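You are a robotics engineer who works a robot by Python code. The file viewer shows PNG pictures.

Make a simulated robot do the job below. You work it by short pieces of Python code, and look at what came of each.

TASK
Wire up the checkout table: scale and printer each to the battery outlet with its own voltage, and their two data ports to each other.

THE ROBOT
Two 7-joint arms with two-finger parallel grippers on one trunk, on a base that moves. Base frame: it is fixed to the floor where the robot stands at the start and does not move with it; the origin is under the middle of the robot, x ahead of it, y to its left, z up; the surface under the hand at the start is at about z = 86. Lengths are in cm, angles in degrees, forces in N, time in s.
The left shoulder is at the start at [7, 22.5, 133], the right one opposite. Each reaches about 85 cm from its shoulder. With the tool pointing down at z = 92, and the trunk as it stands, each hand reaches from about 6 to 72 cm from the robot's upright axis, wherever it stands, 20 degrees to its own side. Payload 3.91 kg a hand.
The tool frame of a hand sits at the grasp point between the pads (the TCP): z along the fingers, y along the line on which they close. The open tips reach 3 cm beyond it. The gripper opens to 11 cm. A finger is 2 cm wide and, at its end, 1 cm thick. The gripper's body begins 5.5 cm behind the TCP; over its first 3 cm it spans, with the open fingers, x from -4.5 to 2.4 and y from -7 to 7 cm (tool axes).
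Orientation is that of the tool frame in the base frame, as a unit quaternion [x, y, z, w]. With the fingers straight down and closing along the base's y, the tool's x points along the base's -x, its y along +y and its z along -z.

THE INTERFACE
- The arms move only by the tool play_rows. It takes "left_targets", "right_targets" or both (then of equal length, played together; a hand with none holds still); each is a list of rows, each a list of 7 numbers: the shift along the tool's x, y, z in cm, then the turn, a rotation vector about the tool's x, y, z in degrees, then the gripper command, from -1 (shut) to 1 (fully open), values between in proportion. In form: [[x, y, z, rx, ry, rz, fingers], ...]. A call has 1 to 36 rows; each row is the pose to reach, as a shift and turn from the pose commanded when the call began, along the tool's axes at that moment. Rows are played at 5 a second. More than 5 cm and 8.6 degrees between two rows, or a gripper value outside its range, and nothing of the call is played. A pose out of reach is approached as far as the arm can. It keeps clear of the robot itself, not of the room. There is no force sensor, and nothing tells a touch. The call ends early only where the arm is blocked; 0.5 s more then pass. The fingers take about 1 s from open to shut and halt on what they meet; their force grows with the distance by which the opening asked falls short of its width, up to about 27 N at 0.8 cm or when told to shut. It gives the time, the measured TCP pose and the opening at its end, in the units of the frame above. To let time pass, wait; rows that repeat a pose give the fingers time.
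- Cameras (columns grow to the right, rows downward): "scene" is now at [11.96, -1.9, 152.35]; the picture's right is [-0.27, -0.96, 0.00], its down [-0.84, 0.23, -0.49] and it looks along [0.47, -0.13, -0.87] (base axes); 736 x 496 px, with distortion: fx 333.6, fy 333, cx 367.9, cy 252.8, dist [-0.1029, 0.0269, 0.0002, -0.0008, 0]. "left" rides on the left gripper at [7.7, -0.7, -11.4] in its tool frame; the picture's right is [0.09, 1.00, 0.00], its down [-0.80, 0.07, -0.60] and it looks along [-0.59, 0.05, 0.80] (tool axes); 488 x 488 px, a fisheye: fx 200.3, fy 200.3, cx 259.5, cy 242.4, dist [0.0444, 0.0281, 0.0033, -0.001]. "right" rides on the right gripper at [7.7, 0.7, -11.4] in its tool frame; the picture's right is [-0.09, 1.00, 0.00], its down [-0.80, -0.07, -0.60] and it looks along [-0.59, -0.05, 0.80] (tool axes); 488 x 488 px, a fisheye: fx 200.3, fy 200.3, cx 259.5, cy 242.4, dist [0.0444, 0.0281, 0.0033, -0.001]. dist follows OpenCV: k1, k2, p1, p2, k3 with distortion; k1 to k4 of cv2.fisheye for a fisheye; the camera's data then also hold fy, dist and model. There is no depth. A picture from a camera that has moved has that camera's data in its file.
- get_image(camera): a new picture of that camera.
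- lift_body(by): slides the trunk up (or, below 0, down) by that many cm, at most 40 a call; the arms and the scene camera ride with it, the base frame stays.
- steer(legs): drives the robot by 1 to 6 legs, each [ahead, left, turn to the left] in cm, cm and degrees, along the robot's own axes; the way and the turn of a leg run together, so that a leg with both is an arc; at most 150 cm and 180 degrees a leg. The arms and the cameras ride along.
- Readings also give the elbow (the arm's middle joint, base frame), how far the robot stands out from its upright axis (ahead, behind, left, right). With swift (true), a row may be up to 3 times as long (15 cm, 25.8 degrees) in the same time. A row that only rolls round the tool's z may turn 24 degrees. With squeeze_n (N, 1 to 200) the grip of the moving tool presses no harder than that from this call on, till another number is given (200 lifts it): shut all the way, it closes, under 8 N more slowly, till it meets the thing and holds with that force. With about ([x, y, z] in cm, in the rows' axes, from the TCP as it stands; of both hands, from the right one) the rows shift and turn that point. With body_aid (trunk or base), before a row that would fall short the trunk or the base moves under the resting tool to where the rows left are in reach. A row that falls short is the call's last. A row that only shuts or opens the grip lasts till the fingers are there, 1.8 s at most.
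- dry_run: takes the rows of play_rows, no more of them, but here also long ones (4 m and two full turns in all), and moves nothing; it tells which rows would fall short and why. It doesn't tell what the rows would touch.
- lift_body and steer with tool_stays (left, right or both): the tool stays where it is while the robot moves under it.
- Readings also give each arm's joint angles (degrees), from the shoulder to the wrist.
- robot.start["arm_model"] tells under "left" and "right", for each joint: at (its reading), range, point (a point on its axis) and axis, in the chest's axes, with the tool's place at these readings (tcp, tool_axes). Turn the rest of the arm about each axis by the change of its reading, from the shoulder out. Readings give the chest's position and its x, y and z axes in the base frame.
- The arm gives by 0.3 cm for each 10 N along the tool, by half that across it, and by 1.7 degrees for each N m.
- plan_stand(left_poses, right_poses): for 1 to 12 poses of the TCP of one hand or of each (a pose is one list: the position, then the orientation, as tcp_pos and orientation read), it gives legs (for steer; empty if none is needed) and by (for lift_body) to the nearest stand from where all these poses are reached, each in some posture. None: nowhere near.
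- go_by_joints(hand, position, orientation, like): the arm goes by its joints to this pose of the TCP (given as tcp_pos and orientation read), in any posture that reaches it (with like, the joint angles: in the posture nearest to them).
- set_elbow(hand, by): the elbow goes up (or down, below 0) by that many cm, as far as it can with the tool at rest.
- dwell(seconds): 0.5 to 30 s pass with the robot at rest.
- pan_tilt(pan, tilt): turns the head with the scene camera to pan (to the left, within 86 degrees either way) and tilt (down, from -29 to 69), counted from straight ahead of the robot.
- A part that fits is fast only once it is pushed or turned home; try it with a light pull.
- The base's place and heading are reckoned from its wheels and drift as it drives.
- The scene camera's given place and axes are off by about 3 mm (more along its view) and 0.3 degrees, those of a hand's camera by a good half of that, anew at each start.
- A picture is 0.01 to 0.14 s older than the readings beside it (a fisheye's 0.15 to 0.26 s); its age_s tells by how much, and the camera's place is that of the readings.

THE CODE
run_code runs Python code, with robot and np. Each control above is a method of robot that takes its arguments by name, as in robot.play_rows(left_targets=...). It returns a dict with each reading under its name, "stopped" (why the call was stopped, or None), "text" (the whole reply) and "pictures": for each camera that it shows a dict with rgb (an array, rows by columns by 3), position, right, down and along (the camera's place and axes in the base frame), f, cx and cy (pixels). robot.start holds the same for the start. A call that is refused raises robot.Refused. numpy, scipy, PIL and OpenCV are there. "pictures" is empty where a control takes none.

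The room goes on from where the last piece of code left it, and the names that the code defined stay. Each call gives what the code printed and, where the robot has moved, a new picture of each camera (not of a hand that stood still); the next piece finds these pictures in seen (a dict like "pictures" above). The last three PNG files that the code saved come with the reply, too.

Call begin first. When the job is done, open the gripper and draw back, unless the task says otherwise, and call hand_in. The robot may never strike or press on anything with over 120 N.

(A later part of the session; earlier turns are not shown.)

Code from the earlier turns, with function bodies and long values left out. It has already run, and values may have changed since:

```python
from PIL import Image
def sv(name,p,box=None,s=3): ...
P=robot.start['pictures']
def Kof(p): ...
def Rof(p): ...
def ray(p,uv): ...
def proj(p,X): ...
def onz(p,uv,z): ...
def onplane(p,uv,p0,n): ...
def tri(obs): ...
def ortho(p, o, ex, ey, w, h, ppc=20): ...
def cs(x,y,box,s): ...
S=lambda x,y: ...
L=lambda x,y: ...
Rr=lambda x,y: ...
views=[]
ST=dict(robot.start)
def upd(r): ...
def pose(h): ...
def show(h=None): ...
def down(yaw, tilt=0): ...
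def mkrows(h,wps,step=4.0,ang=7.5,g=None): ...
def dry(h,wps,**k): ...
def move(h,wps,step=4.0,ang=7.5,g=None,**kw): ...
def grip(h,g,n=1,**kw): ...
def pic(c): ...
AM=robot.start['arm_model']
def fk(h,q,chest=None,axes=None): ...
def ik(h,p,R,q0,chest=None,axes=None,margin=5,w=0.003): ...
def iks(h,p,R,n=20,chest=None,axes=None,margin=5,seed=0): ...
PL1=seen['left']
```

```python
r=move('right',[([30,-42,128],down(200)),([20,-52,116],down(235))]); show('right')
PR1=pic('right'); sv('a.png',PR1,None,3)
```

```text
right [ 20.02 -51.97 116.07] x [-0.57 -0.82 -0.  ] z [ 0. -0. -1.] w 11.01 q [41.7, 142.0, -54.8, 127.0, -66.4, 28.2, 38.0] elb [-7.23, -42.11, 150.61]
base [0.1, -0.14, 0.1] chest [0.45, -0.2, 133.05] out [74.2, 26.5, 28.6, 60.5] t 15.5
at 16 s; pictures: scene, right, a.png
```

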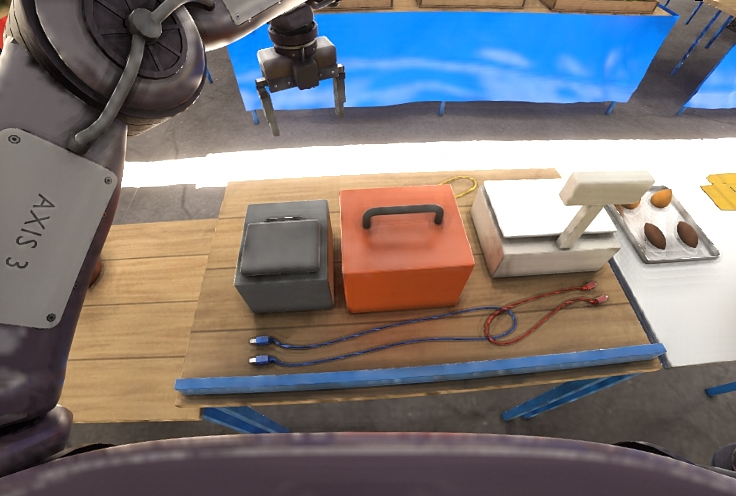

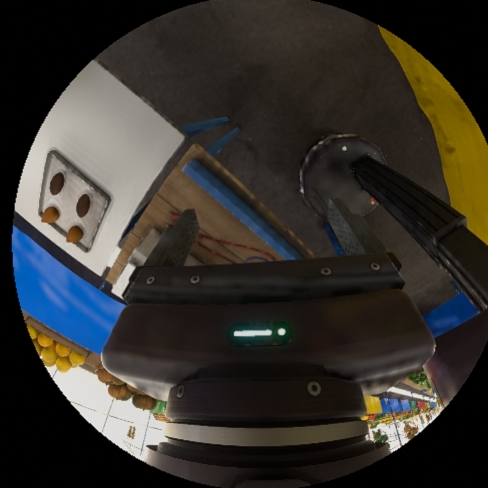

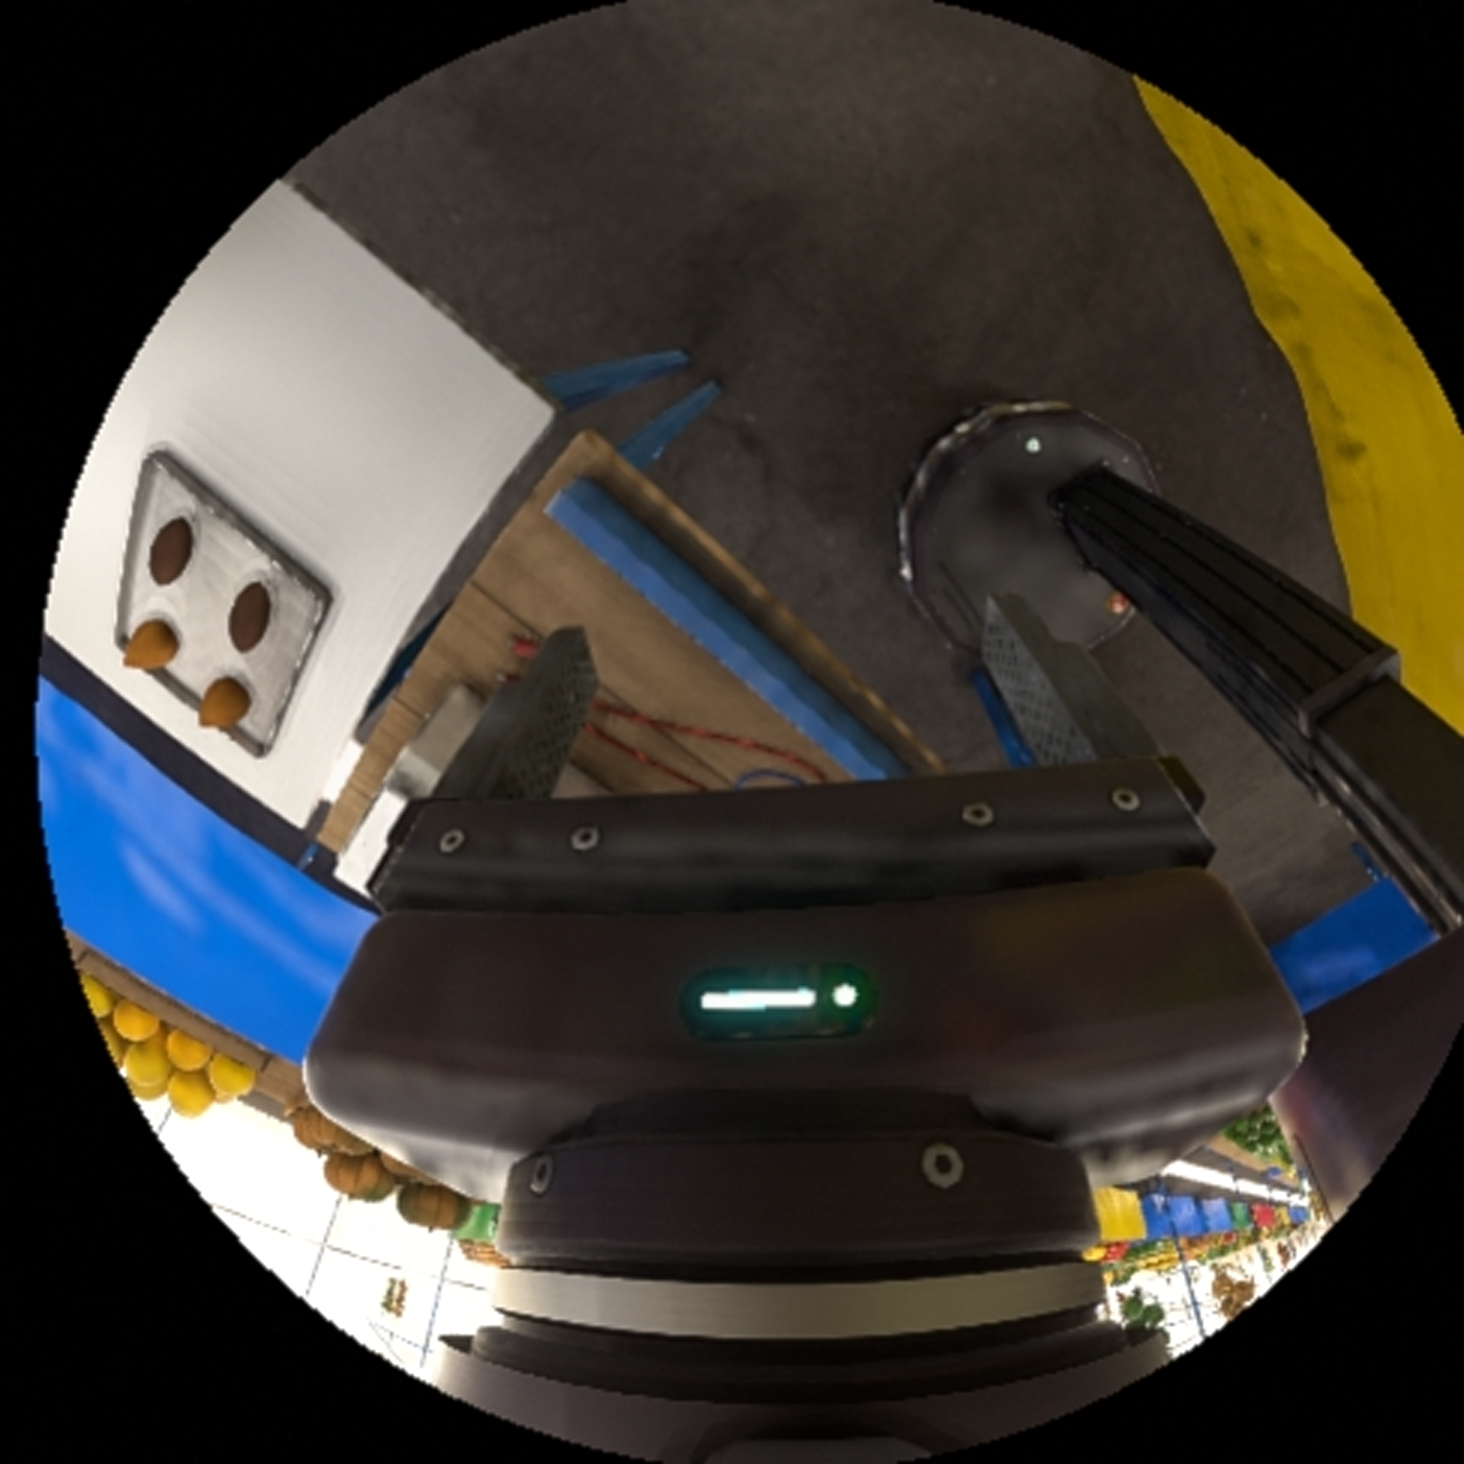

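```python
c3=lambda x,y:cs(x,y,(0,0),3)
print('leg R foot',onz(PR1,c3(715,388),0),'leg L foot',onz(PR1,c3(978,678),0),'white leg',onz(PR1,c3(686,357),0))
print('table corner',onz(PR1,c3(588,432),86.5), 'edge',onz(PR1,c3(940,765),86.5))
for uv in [(1455,930),(1370,1000),(1285,1085),(1295,1150),(1335,1220),(1325,805),(1440,935),(1310,720),(1395,660)]:
    print(uv,[onplane(PR1,c3(*uv),[0,y,0],[0,1,0]) for y in (-15,-6,6)])
sc=seen['scene']
print('chest front', ray(sc,(368,433)), sc['position'])
print('legs scene',onz(sc,(205,410),80),onz(sc,(505,415),0), onz(sc,(610,380),80))
```

```text
leg R foot [ 31.53 -58.75   0.  ] leg L foot [26.95 34.38  0.  ] white leg [ 31.58 -67.25   0.  ]
table corner [ 28.47 -61.9   86.5 ] edge [ 26.16 -22.33  86.5 ]
(1455, 930) [array([ -0.44, -15.  , 116.32]), array([ -3.68,  -6.  , 114.  ]), array([ -7.99,   6.  , 110.91])]
(1370, 1000) [array([  6.18, -15.  , 117.36]), array([  4.34,  -6.  , 115.25]), array([  1.88,   6.  , 112.45])]
(1285, 1085) [array([ 12.92, -15.  , 119.59]), array([ 12.49,  -6.  , 117.96]), array([ 11.92,   6.  , 115.79])]
(1295, 1150) [array([ 13.91, -15.  , 123.2 ]), array([ 13.69,  -6.  , 122.33]), array([ 13.4 ,   6.  , 121.17])]
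(1335, 1220) [array([ 13.4 , -15.  , 127.43]), array([ 13.07,  -6.  , 127.44]), array([ 12.63,   6.  , 127.46])]
(1325, 805) [array([  1.04, -15.  , 104.29]), array([-1.89, -6.  , 99.44]), array([-5.78,  6.  , 92.98])]
(1440, 935) [array([  0.48, -15.  , 116.1 ]), array([ -2.56,  -6.  , 113.73]), array([ -6.62,   6.  , 110.58])]
(1310, 720) [array([ -2.67, -15.  ,  97.35]), array([-6.37, -6.  , 91.05]), array([-11.3 ,   6.  ,  82.65])]
(1395, 660) [array([-11.51, -15.  ,  97.19]), array([-17.07,  -6.  ,  90.85]), array([-24.48,   6.  ,  82.4 ])]
chest front [ 0.1  0.  -1. ] [ 12.7   -0.29 153.04]
legs scene [23.58 33.69 80.  ] [ 33.84 -58.99   0.  ] [ 29.01 -53.84  80.  ]
at 16 s; pictures: none, as the robot has not moved
```

```python
r=move('right',[([26,-46,130],down(200))])
r=upd(robot.steer(legs=[[0,-6,0],[17,0,0]])); print(r['text']); show()
```

```text
t: 20.5
left_tcp_pos: [81.86, 4.14, 121.04]
left_orientation: [0.976, 0.216, 0.001, 0.001]
left_grip_width: 11.0
left_joint angles: [114.7, -9.7, -146.1, 31.7, -80.5, 63.0, -31.1]
left_elbow: [51.25, 10.47, 143.86]
right_tcp_pos: [42.81, -51.68, 130.05]
right_orientation: [-0.178, 0.984, -0.001, -0.002]
right_grip_width: 11.01
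right_joint angles: [31.4, 146.0, -19.9, 121.3, -81.9, 50.5, 78.8]
right_elbow: [12.64, -46.07, 155.26]
trunk travel left (down, up): [-82.5, 11.5]
robot x, y, heading: [17.22, -5.79, 0.4]
stands out: [74.4, 26.5, 28.6, 52.7]
chest position: [17.44, -6.21, 132.96]
chest axes: [[1.0, 0.0014, -0.0045], [-0.0014, 1.0, 0.0021], [0.0045, -0.0021, 1.0]]
head pan, tilt: [0.1, 55.0]
left [ 81.86   4.14 121.04] x [0.91 0.42 0.  ] z [ 0. -0. -1.] w 11.0 q [114.7, -9.7, -146.1, 31.7, -80.5, 63.0, -31.1] elb [51.25, 10.47, 143.86]
right [ 42.81 -51.68 130.05] x [-0.94 -0.35  0.  ] z [-0. -0. -1.] w 11.01 q [31.4, 146.0, -19.9, 121.3, -81.9, 50.5, 78.8] elb [12.64, -46.07, 155.26]
base [17.22, -5.79, 0.4] chest [17.44, -6.21, 132.96] out [74.4, 26.5, 28.6, 52.7] t 20.5
at 21 s; pictures: scene, right, left
```

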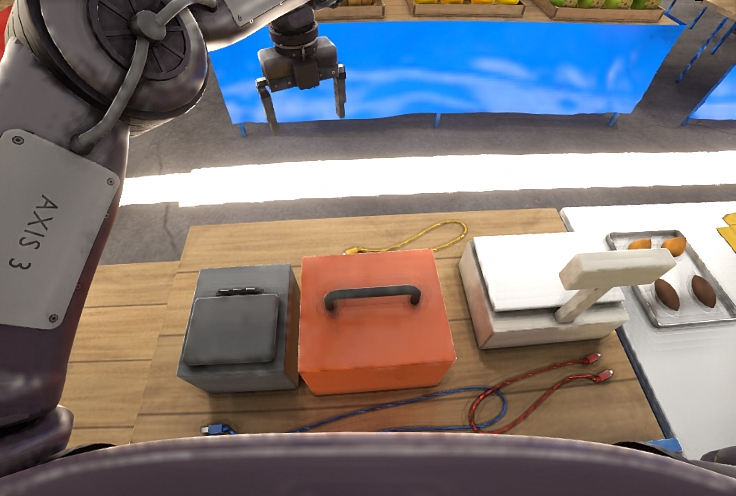

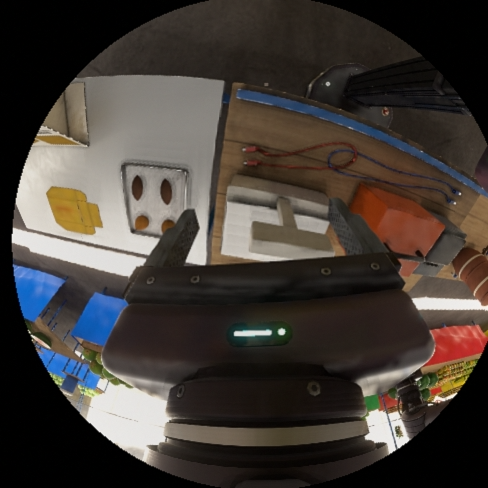

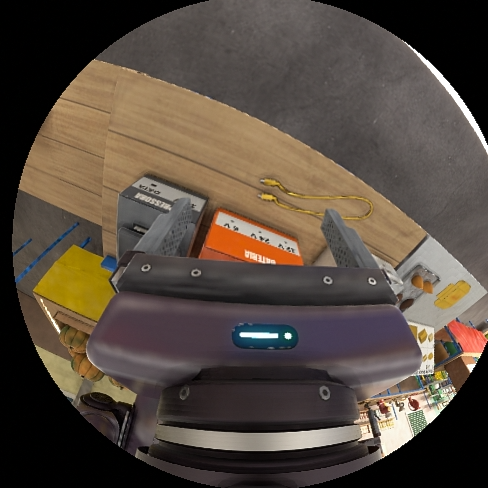

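```python
PL2=seen['left']
def plan(h,wps,q0=None,chest=None,margin=2):
    q=np.array(ST[h+'_joint angles']) if q0 is None else q0
    for p,R in wps:
        q,e=ik(h,np.array(p,float),R,q,chest,margin=margin); pts=fk(h,q,chest)[2]
        print(np.array(p),q.round(0),round(e,2),'elb',pts[3],'j5',pts[4],'j6',pts[5])
    return q
plan('left',[([78,10,108],down(20)),([76,12,99],down(15)),([74,12,97],down(10,-15))])
dry('left',[([78,10,108],down(20)),([76,12,99],down(15))]);
```

```text
[ 78  10 108] [ 111.   13. -133.   65.  -63.   35.  -18.] 0.0 elb [ 51.9   21.85 142.55] j5 [ 74.67   7.35 133.17] j6 [ 78.01   9.99 127.  ]
[76 12 99] [ 104.   17. -135.   69.  -55.   26.  -20.] 0.0 elb [ 52.49  23.94 138.55] j5 [ 73.3   10.08 124.73] j6 [ 76.01  11.99 118.  ]
[74 12 97] [  99.    8. -144.   55.  -56.   49.  -30.] 0.0 elb [ 53.65  19.67 136.05] j5 [ 75.95   9.47 121.39] j6 [ 78.85  12.84 115.35]
every row is in reach
at 21 s; pictures: scene
```

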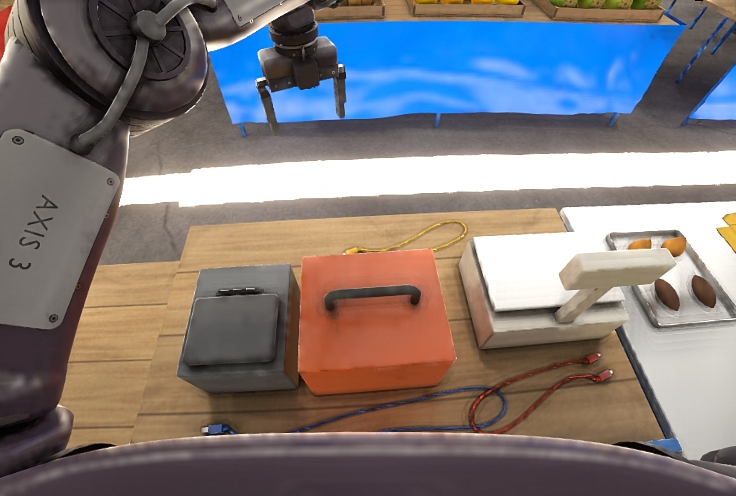

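```python
r=move('left',[([78,13,108],down(15)),([74,15,98],down(5,-12))]); show('left')
PL3=pic('left')
def face(p,x,y,z=93,w=30,h=16,ppc=40): return ortho(p,[x,y,z],[0,1,0],[0,0,-1],w,h,ppc)
sv('a.png',face(PL3,63.5,15),None,1)
sv('b.png',PL3,(100,60,460,300),4)
```

```text
left [73.62 15.24 98.01] x [ 0.97  0.09 -0.21] z [-0.2  -0.02 -0.98] w 11.0 q [98.6, 17.5, -132.3, 59.4, -67.1, 35.3, -43.3] elb [52.72, 24.1, 135.96]
base [17.21, -5.79, 0.4] chest [17.32, -6.1, 132.95] out [69.6, 26.5, 38.0, 52.7] t 23.3
at 23 s; pictures: scene, left, a.png, b.png
```

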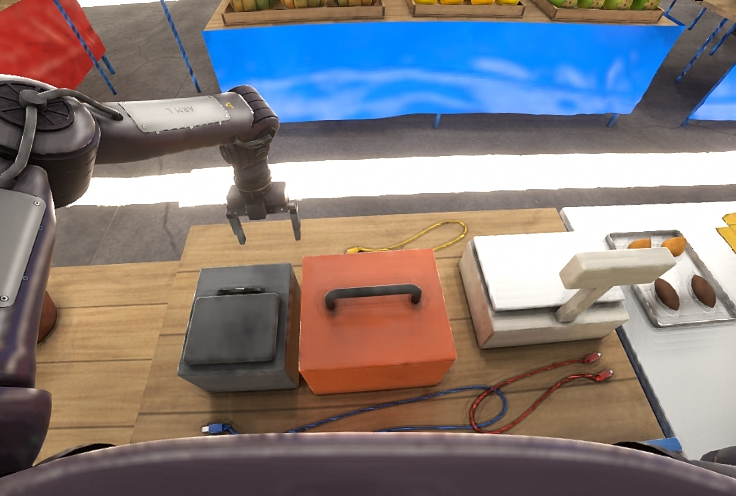

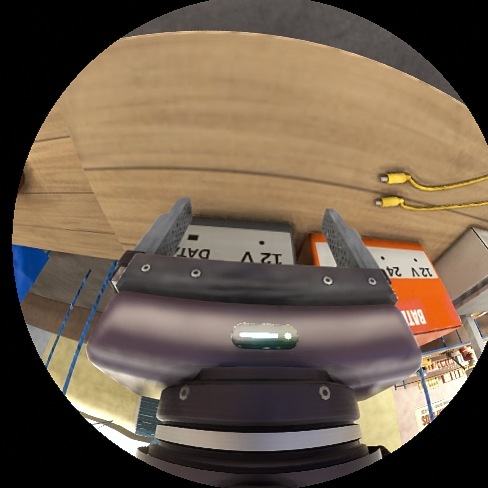

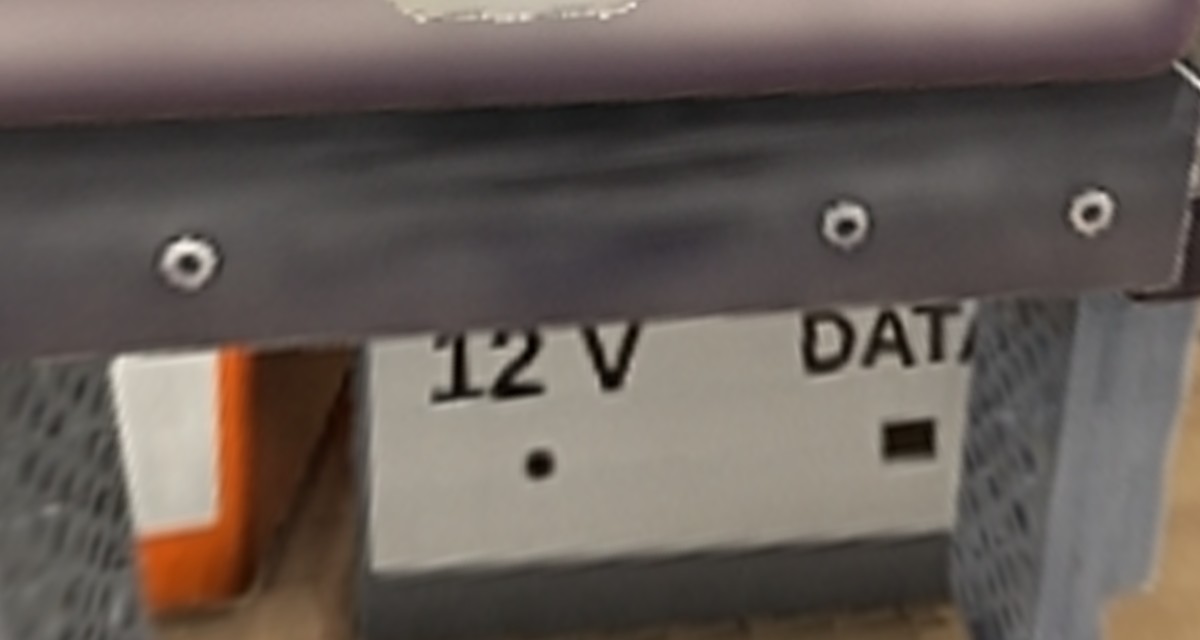

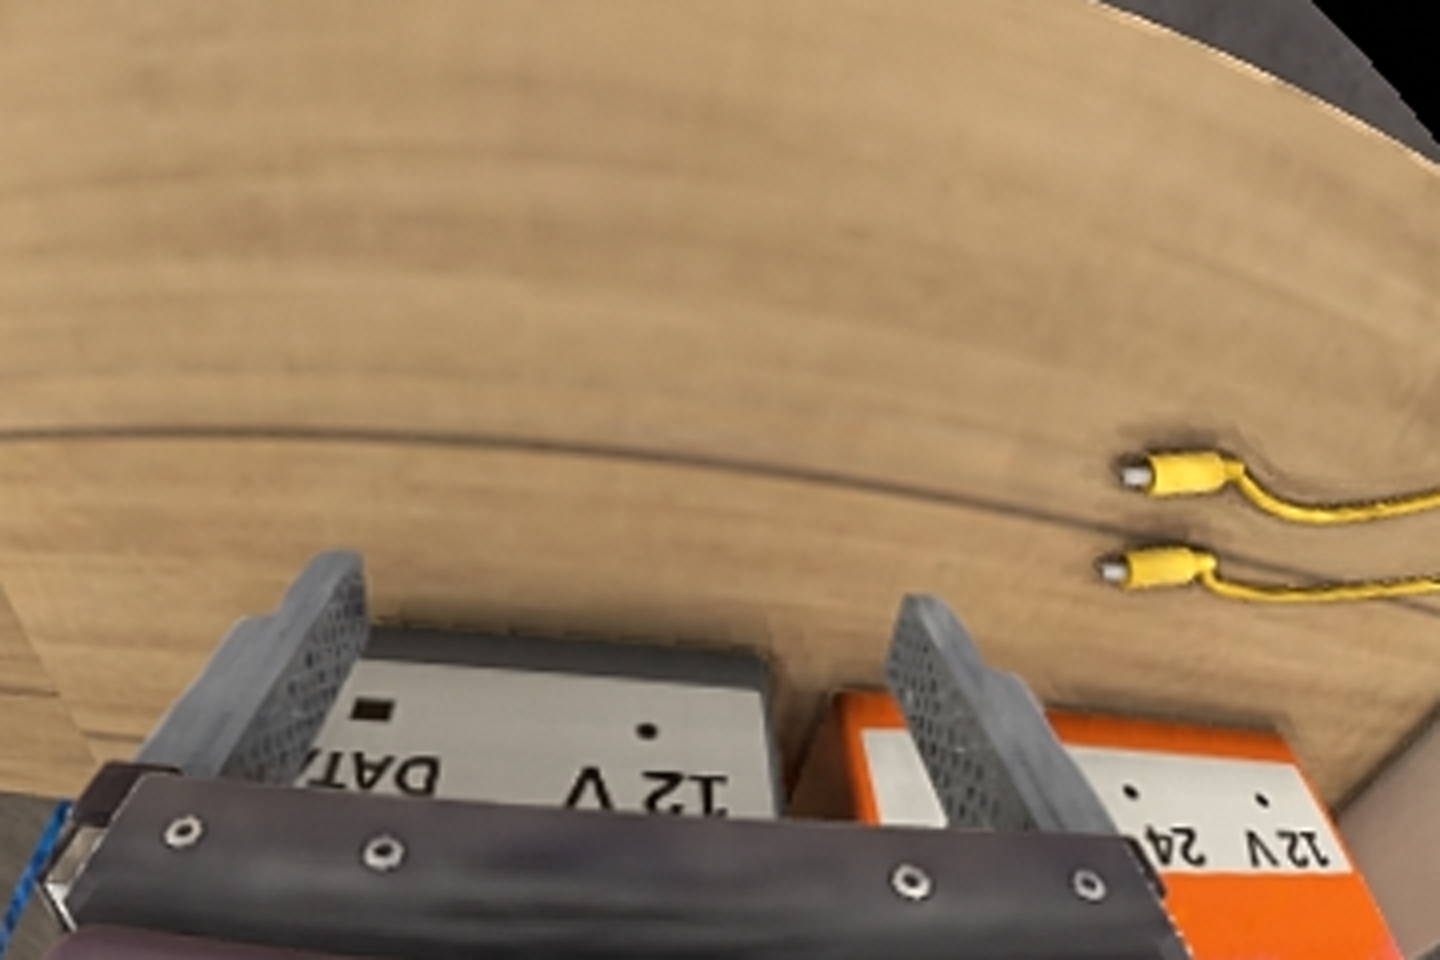

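```python
plan('left',[([75,3,99],down(5,-5)),([75,-7,99],down(5,-5))])
r=move('left',[([75,3,99],down(5,-5))]); robot.dwell(seconds=0.5); PL4=pic('left'); show('left')
r=move('left',[([75,-7,99],down(5,-5))]); robot.dwell(seconds=0.5); PL5=pic('left'); show('left')
sv('a.png',face(PL5,64,-7),None,1)
sv('b.png',PL5,(100,60,460,300),4)
```

```text
[75  3 99] [  97.    5. -126.   56.  -66.   29.  -31.] 0.0 elb [ 53.73  17.61 135.6 ] j5 [ 74.26   1.   124.7 ] j6 [ 76.66   3.13 117.93]
[75 -7 99] [  94.  -13. -131.   39.  -66.   39.  -27.] 0.0 elb [ 52.66   8.11 133.61] j5 [ 73.22  -9.31 124.12] j6 [ 76.66  -6.87 117.93]
left [74.98  2.87 98.94] x [ 0.99  0.09 -0.09] z [-0.09 -0.   -1.  ] w 11.0 q [97.4, 6.2, -125.0, 58.0, -66.6, 28.0, -31.1] elb [53.65, 18.05, 135.68]
base [17.21, -5.79, 0.4] chest [17.35, -6.16, 132.87] out [69.5, 26.5, 32.0, 52.6] t 24.7
left [74.98 -7.   99.11] x [ 0.99  0.08 -0.08] z [-0.08 -0.01 -1.  ] w 11.0 q [93.9, -10.8, -126.1, 41.8, -68.4, 33.6, -29.0] elb [53.02, 9.38, 133.68]
base [17.21, -5.79, 0.4] chest [17.26, -6.35, 132.82] out [69.5, 26.5, 28.7, 52.7] t 26.8
at 27 s; pictures: scene, left, a.png, b.png
```

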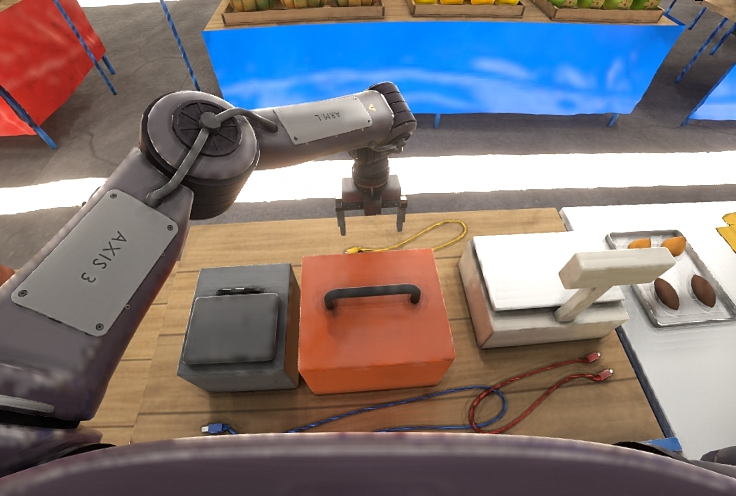

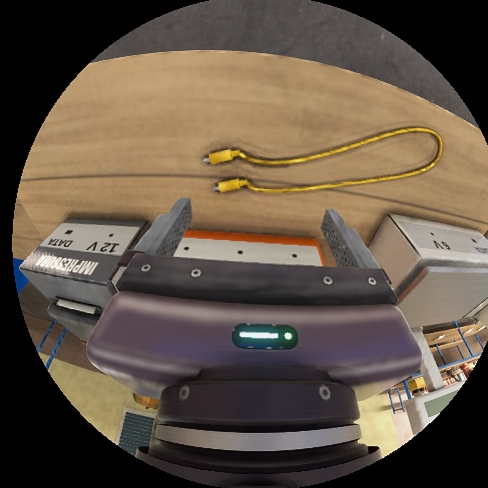

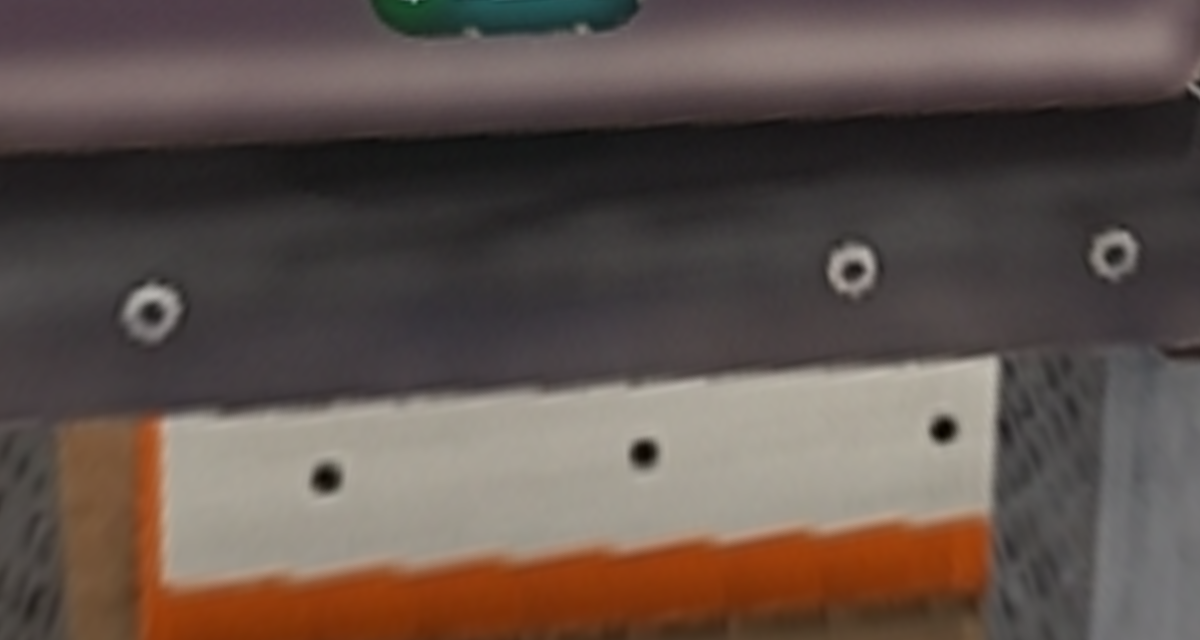

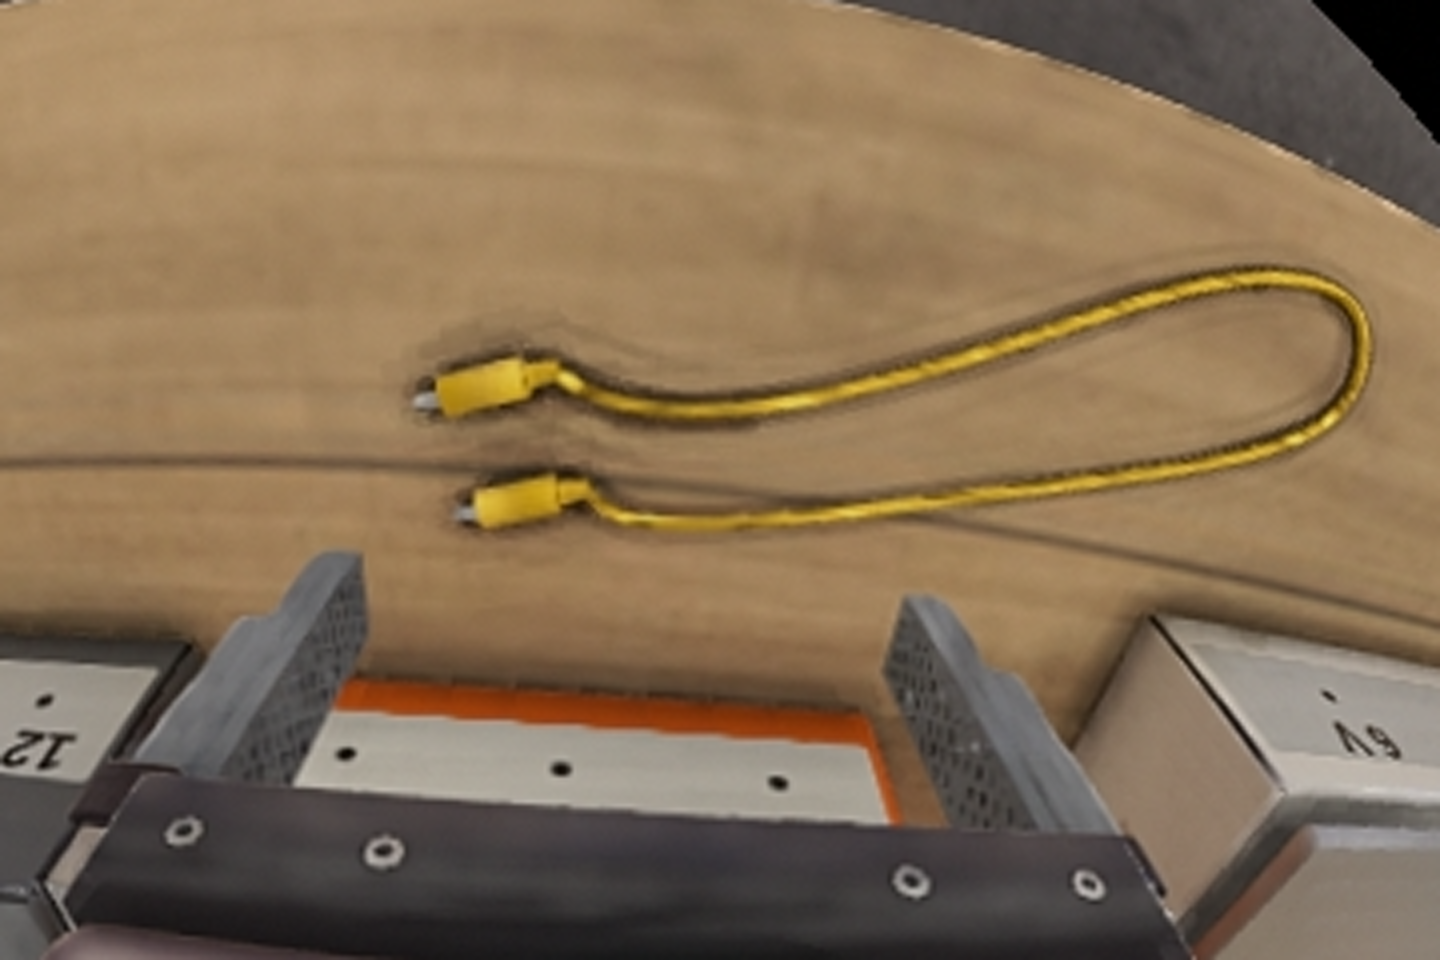

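```python
sv('a.png',PL4,(40,100,488,340),3.5)
sv('b.png',face(PL2,64,-5,95,40,22,30),None,1)
def blob(p,uv,r=5,dark=True):
    g=p['rgb'].astype(float).mean(2); u,v=int(round(uv[0])),int(round(uv[1]))
    for it in range(2):
        w=g[v-r:v+r+1,u-r:u+r+1]; bg=np.percentile(w,75); m=np.clip(bg-w-0.25*(bg-w.min()),0,None)
        yy,xx=np.mgrid[v-r:v+r+1,u-r:u+r+1]; c=((m*xx).sum()/m.sum(),(m*yy).sum()/m.sum()); u,v=int(round(c[0])),int(round(c[1]))
    return c
b4=lambda x,y:cs(x,y,(100,60),4)
for n,o in dict(p12=[(PL3,b4(647,731)),(PL5,b4(44,700))],b24=[(PL3,b4(1131,792)),(PL5,b4(561,768))],b12=[(PL3,b4(1262,800)),(PL5,b4(778,782))]).items():
    o=[(p,blob(p,uv,3)) for p,uv in o]; X,e=tri(o); print(n,X,e, proj(PL4,X))
for n,o in dict(y1tip=[(PL3,b4(1120,475)),(PL5,b4(415,402))],y2tip=[(PL3,b4(1100,572)),(PL5,b4(455,514))],y1rear=[(PL3,b4(1240,468)),(PL5,b4(558,373))],y2rear=[(PL3,b4(1212,562)),(PL5,b4(588,490))]).items():
    print(n,*tri(o))
```

```text
p12 [64.45 13.63 90.22] [0.16, 0.13] [171.88 242.25]
b24 [64.34 -5.9  90.05] [0.11, 0.13] [308.96 260.63]
b12 [ 64.87 -13.46  90.  ] [0.17, 0.22] [354.5  263.46]
y1tip [75.03  0.1  86.15] [0.41, 0.44]
y2tip [71.34 -1.34 86.17] [0.46, 0.5]
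y1rear [76.6  -4.15 86.24] [0.3, 0.33]
y2rear [72.97 -5.54 86.33] [0.16, 0.17]
at 27 s; pictures: a.png, b.png
```

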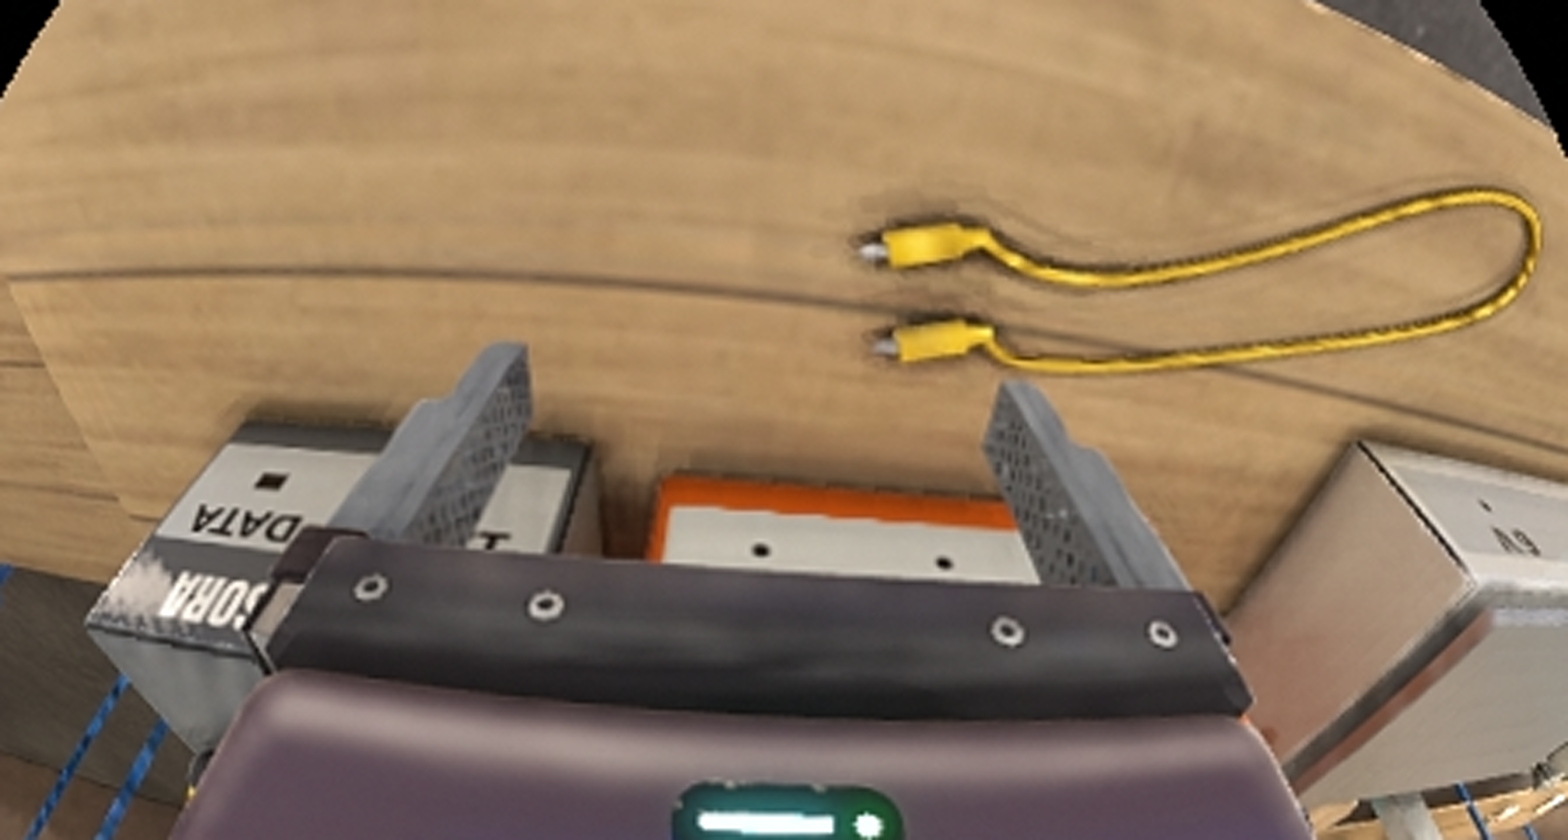

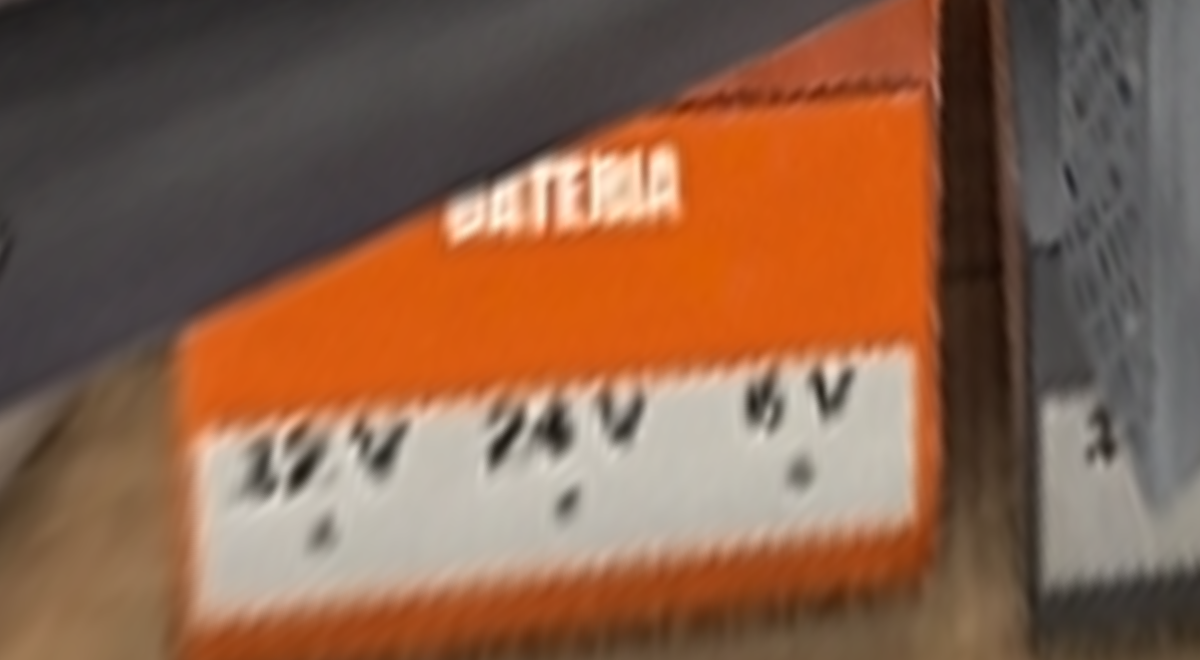

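```python
c2=lambda x,y:cs(x,y,(0,0),2)
V0,V1,V2=views
for n,uv,z in [('side tbl end',(474,528),85.5),('side tbl near',(705,925),85.5),('stall leg near',(190,642),0),('stall leg far',(523,508),0),('pole far',(525,364),0),('pole near L',(220,905),0),('pole2',(103,315),0),('yellow corner',(130,925),80),('opp pole',(1138,445),0),('opp leg',(1168,558),0),('red leg',(888,400),0)]:
    print(n,onz(V0,c2(*uv),z))
for n,uv,z in [('white near corner',(955,392),85.5),('white far corner',(690,342),85.5),('pole',(1187,810),0),('stool',(1375,725),0),('stool2',(1258,690),0),('sack',(1200,545),0),('opp leg',(213,593),0),('yellow',(1455,742),80),('yellow leg',(1255,970),0)]:
    print(n,onz(V2,c2(*uv),z))
for n,uv,z in [('opp leg',(874,600),0),('opp leg',(1185,583),0)]: print(n,onz(V1,c2(*uv),z))
```

```text
side tbl end [ 16.09 112.47  85.5 ]
side tbl near [21.17 33.59 85.5 ]
stall leg near [-76.05 223.99   0.  ]
stall leg far [ 44.39 243.79   0.  ]
pole far [ 85.64 394.     0.  ]
pole near L [-61.88 121.67   0.  ]
pole2 [-187.7   695.16    0.  ]
yellow corner [-33.92  65.38  80.  ]
opp pole [316.29 147.16   0.  ]
opp leg [245.32  88.29   0.  ]
red leg [239.82 245.67   0.  ]
white near corner [  37.56 -163.96   85.5 ]
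white far corner [ 111.66 -157.89   85.5 ]
pole [ -47.57 -140.37    0.  ]
stool [ -98.96 -197.27    0.  ]
stool2 [ -67.15 -195.21    0.  ]
sack [ -50.79 -268.39    0.  ]
opp leg [255.17 -58.16   0.  ]
yellow [ -52.89 -102.08   80.  ]
yellow leg [ -62.17 -105.97    0.  ]
opp leg [254.9  -59.26   0.  ]
opp leg [ 265.72 -207.81    0.  ]
at 27 s; pictures: none, as the robot has not moved
```

```python
dry('left',[([76,-2,120],down(20)),([66,18,122],down(90))])
r=move('left',[([76,-2,120],down(20)),([66,18,122],down(90))]); show('left')
r=upd(robot.steer(legs=[[-14,0,0]])); show()
```

```text
every row is in reach
left [ 65.97  18.03 122.1 ] x [0.   1.   0.01] z [-0.    0.01 -1.  ] w 11.0 q [141.1, 37.0, -133.3, 99.8, -76.2, 36.5, 51.9] elb [40.46, 33.22, 151.45]
base [17.21, -5.79, 0.4] chest [17.31, -6.21, 133.01] out [56.1, 26.5, 47.3, 52.7] t 31.0
left [ 51.85  18.09 122.2 ] x [-0.    1.    0.01] z [-0.    0.01 -1.  ] w 11.0 q [141.1, 36.9, -133.3, 99.5, -76.3, 36.6, 51.7] elb [26.32, 33.52, 151.66]
right [ 28.88 -51.67 129.91] x [-0.94 -0.35  0.  ] z [-0. -0. -1.] w 11.01 q [31.0, 145.7, -19.9, 121.0, -81.7, 50.3, 79.0] elb [-0.79, -46.22, 154.96]
base [2.98, -5.99, -0.0] chest [3.11, -6.2, 132.97] out [55.9, 26.5, 47.3, 52.6] t 32.9
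at 33 s; pictures: scene, right, left
```

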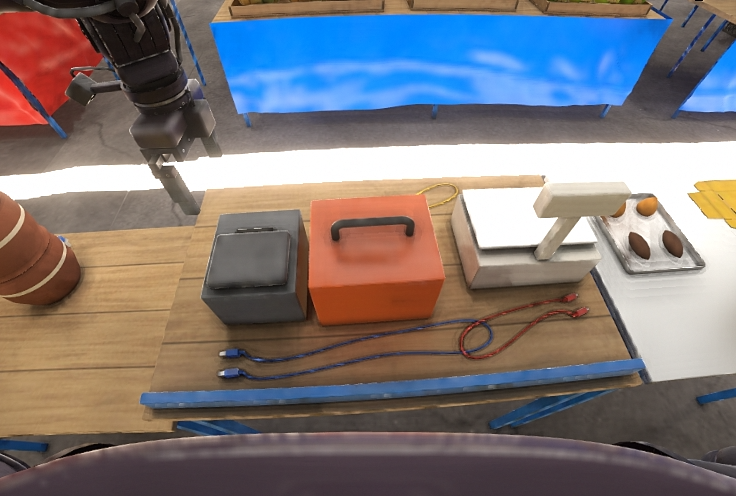

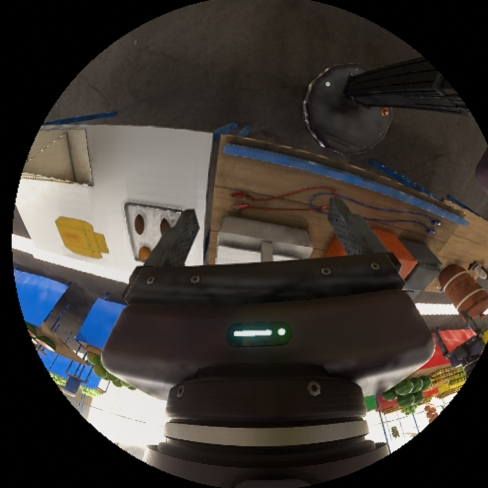

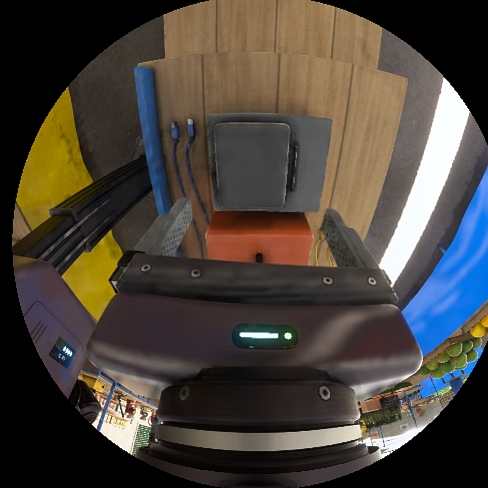

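```python
wl=[([34,26,118],down(90)),([33,26,98],down(90))]
wr=[([37,-40,120],down(240)),([37,-38,100],down(270))]
plan('left',wl); plan('right',wr); dry('left',wl); dry('right',wr);
```

```text
[ 34  26 118] [ 161.   63. -145.  136.  -82.   27.   60.] 3.9 elb [ 15.66  42.68 146.35] j5 [ 33.03  20.25 142.97] j6 [ 35.92  22.16 136.32]
[33 26 98] [ 122.   81. -145.  131.  -69.  -11.   45.] 0.0 elb [ 15.28  45.9  134.74] j5 [ 34.03  27.01 124.36] j6 [ 33.02  26.   117.  ]
[ 37 -40 120] [  5. 136.   1. 131. -60.  38.  80.] 0.0 elb [  9.65 -49.26 154.82] j5 [ 33.48 -37.02 144.91] j6 [ 36.99 -40.   139.  ]
[ 37 -38 100] [-36. 133.   3. 129. -38.   5.  57.] 0.0 elb [ 23.5  -50.25 148.6 ] j5 [ 36.44 -37.64 126.47] j6 [ 36.99 -38.   119.  ]
left hand would fall short: row 4, 5, 6, 7, 8, 9 (row 4: joint 3, 5 at its end (1 is at the shoulder); short by 0.3 cm and 0.0 degrees; another posture of the arm reaches the last pose; with body_aid the robot looks for a place from which the rows are in reach)
every row is in reach
at 33 s; pictures: scene
```

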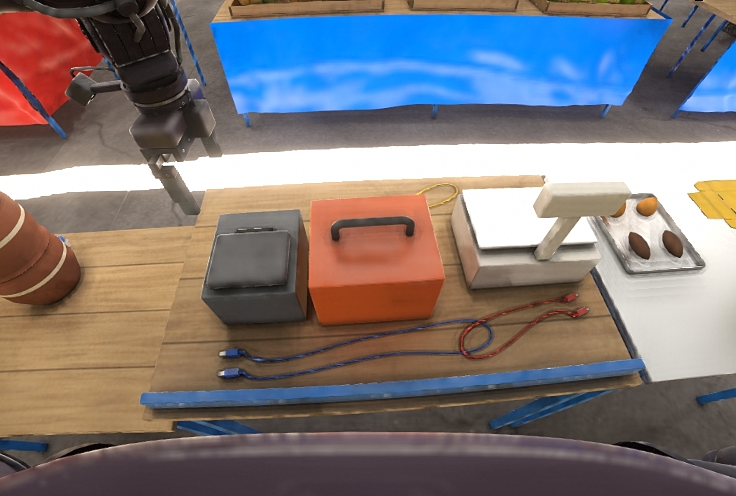

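```python
def slack(h,q):
    rg=np.array(AM[h]['range']); return np.minimum(q-rg[:,0],rg[:,1]-q).min()
def lst(h,p,R,n=25,**k):
    L=iks(h,p,R,n,**k); L.sort(key=lambda q:-slack(h,q)); print(h,p)
    for q in L[:7]: print('  ',q.round(0),round(slack(h,q)),fk(h,q,k.get('chest'),k.get('axes'))[2][3])
    return L
lst('left',[38,26,115],down(90)); lst('left',[34,22,88.5],down(90)); lst('left',[60,34,88.5],down(90));
```

```text
left [38, 26, 115]
   [ -8. 128.  10. 131. -63.  27.  54.] 13 [ 14.04  39.96 151.19]
   [ -7. 131.   7. 131. -59.  28.  55.] 13 [ 13.89  38.89 152.53]
   [ -7. 134.   5. 132. -56.  29.  55.] 12 [ 13.8   37.87 153.66]
   [-17. 115.  25. 130. -79.  22.  51.] 5 [ 15.06  43.34 145.25]
   [ -6. 142.   0. 132. -46.  31.  58.] 5 [ 13.7   34.92 156.36]
left [34, 22, 88.5]
   [ -25.    1.    5.  122.   20.  -98. -114.] 17 [ -1.24  16.84 104.92]
   [ 27.  68. -57. 117. -73. -30.  38.] 11 [ 16.22  43.62 122.01]
   [-19. -16.  26. 121. -39. -99. -81.] 7 [  1.97   8.94 104.87]
   [ 17.  65. -46. 117. -77. -33.  36.] 7 [ 14.97  43.07 120.14]
   [ 14.  64. -41. 116. -79. -34.  36.] 5 [ 14.46  42.77 119.35]
   [  98.   61. -142.  120.  -48.  -17.   51.] 5 [ 25.28  42.05 133.63]
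   [ 14.  64. -41. 116. -79. -34.  36.] 5 [ 14.46  42.77 119.35]
left [60, 34, 88.5]
   [ 33.  15.  20.  53. -44. -89. -70.] 26 [ 27.04  24.71 109.99]
   [ 31.  12.  20.  57. -28. -91. -85.] 24 [ 26.31  23.44 109.04]
   [  31.    9.   14.   59.   14.  -91. -121.] 24 [ 26.31  21.74 108.61]
   [  30.   10.   18.   60.   -9.  -92. -102.] 23 [ 25.94  22.48 108.53]
   [ 79.   0. 115.  43.  65.  10. 132.] 19 [ 38.85  18.35 126.53]
   [ 61.  36. -60.  35. -76. -23. -10.] 8 [ 32.12  32.59 121.45]
   [ 49.  31. -21.  34. -77. -53. -25.] 7 [ 30.66  31.16 117.45]
at 33 s; pictures: none, as the robot has not moved
```

```python
r=upd(robot.lift_body(by=10)); show()
wl=[([44,27,114],down(90)),([34,27,108],down(90)),([33,26,98],down(90))]
wr=[([37,-40,120],down(240)),([37,-38,100],down(270))]
dry('left',wl); dry('right',wr);
```

```text
left [ 51.99  18.1  132.1 ] x [-0.    1.    0.01] z [-0.    0.01 -1.  ] w 11.0 q [141.1, 37.0, -133.2, 99.7, -76.4, 36.5, 51.7] elb [26.77, 33.41, 161.58]
right [ 28.99 -51.68 140.03] x [-0.94 -0.35  0.  ] z [-0. -0. -1.] w 11.01 q [31.2, 145.8, -20.2, 121.2, -81.6, 50.2, 78.8] elb [-0.94, -45.73, 165.41]
base [3.0, -5.99, -0.0] chest [3.48, -6.13, 143.01] out [56.1, 26.5, 47.4, 52.7] t 34.7
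every row is in reach
every row is in reach
at 35 s; pictures: scene, right, left
```

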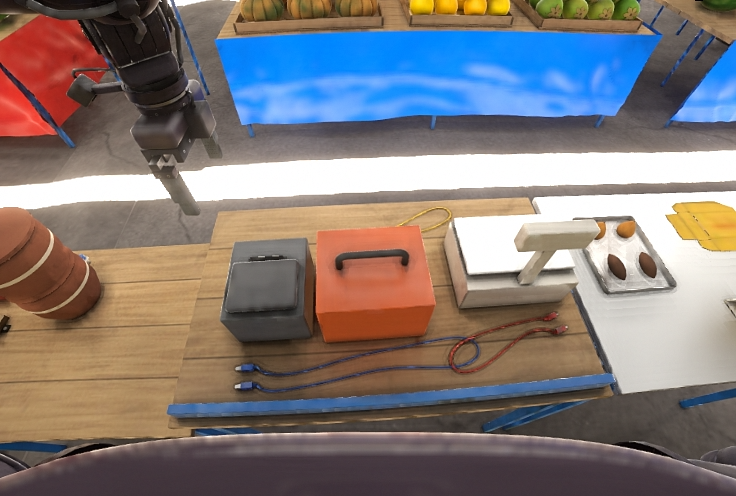

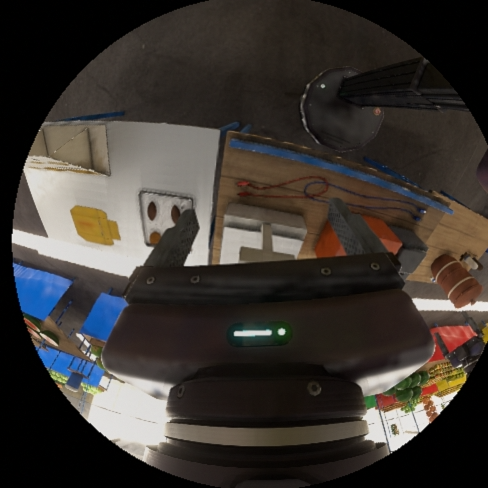

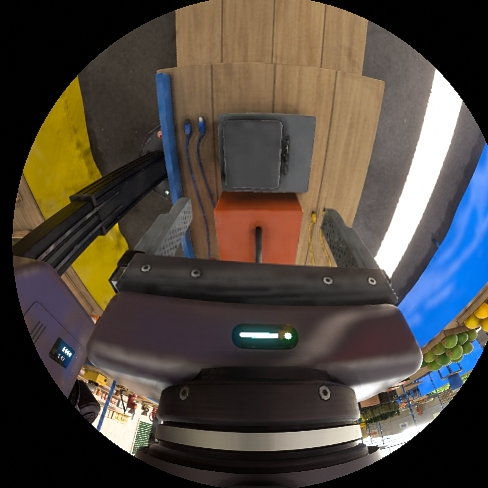

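```python
r=move('left',wl,g=-0.2); robot.dwell(seconds=0.5); PL6=pic('left')
r=move('right',wr,g=-0.2); robot.dwell(seconds=0.5); PR2=pic('right'); show()
def top(p,x,y,z=86.2,w=30,h=20,ppc=40): return ortho(p,[x,y,z],[0,-1,0],[-1,0,0],w,h,ppc)
sv('a.png',top(PL6,34.5,21,86.2,16,12,70),None,1)
sv('b.png',top(PR2,41,-37,86,44,24,32),None,1)
```

```text
left [32.98 25.96 98.09] x [-0.  1.  0.] z [-0.01 -0.   -1.  ] w 4.38 q [83.8, 75.3, -125.4, 119.6, -53.2, -20.4, 37.9] elb [19.03, 45.16, 140.82]
right [ 37.05 -38.36  99.84] x [-0.01 -1.   -0.  ] z [ 0.  0. -1.] w 4.44 q [-61.6, 130.4, 11.2, 118.1, -31.8, -6.1, 52.4] elb [28.64, -51.02, 150.89]
base [3.0, -5.99, -0.0] chest [3.32, -6.07, 142.99] out [40.3, 26.5, 58.5, 53.1] t 42.8
at 43 s; pictures: scene, right, left, a.png, b.png
```

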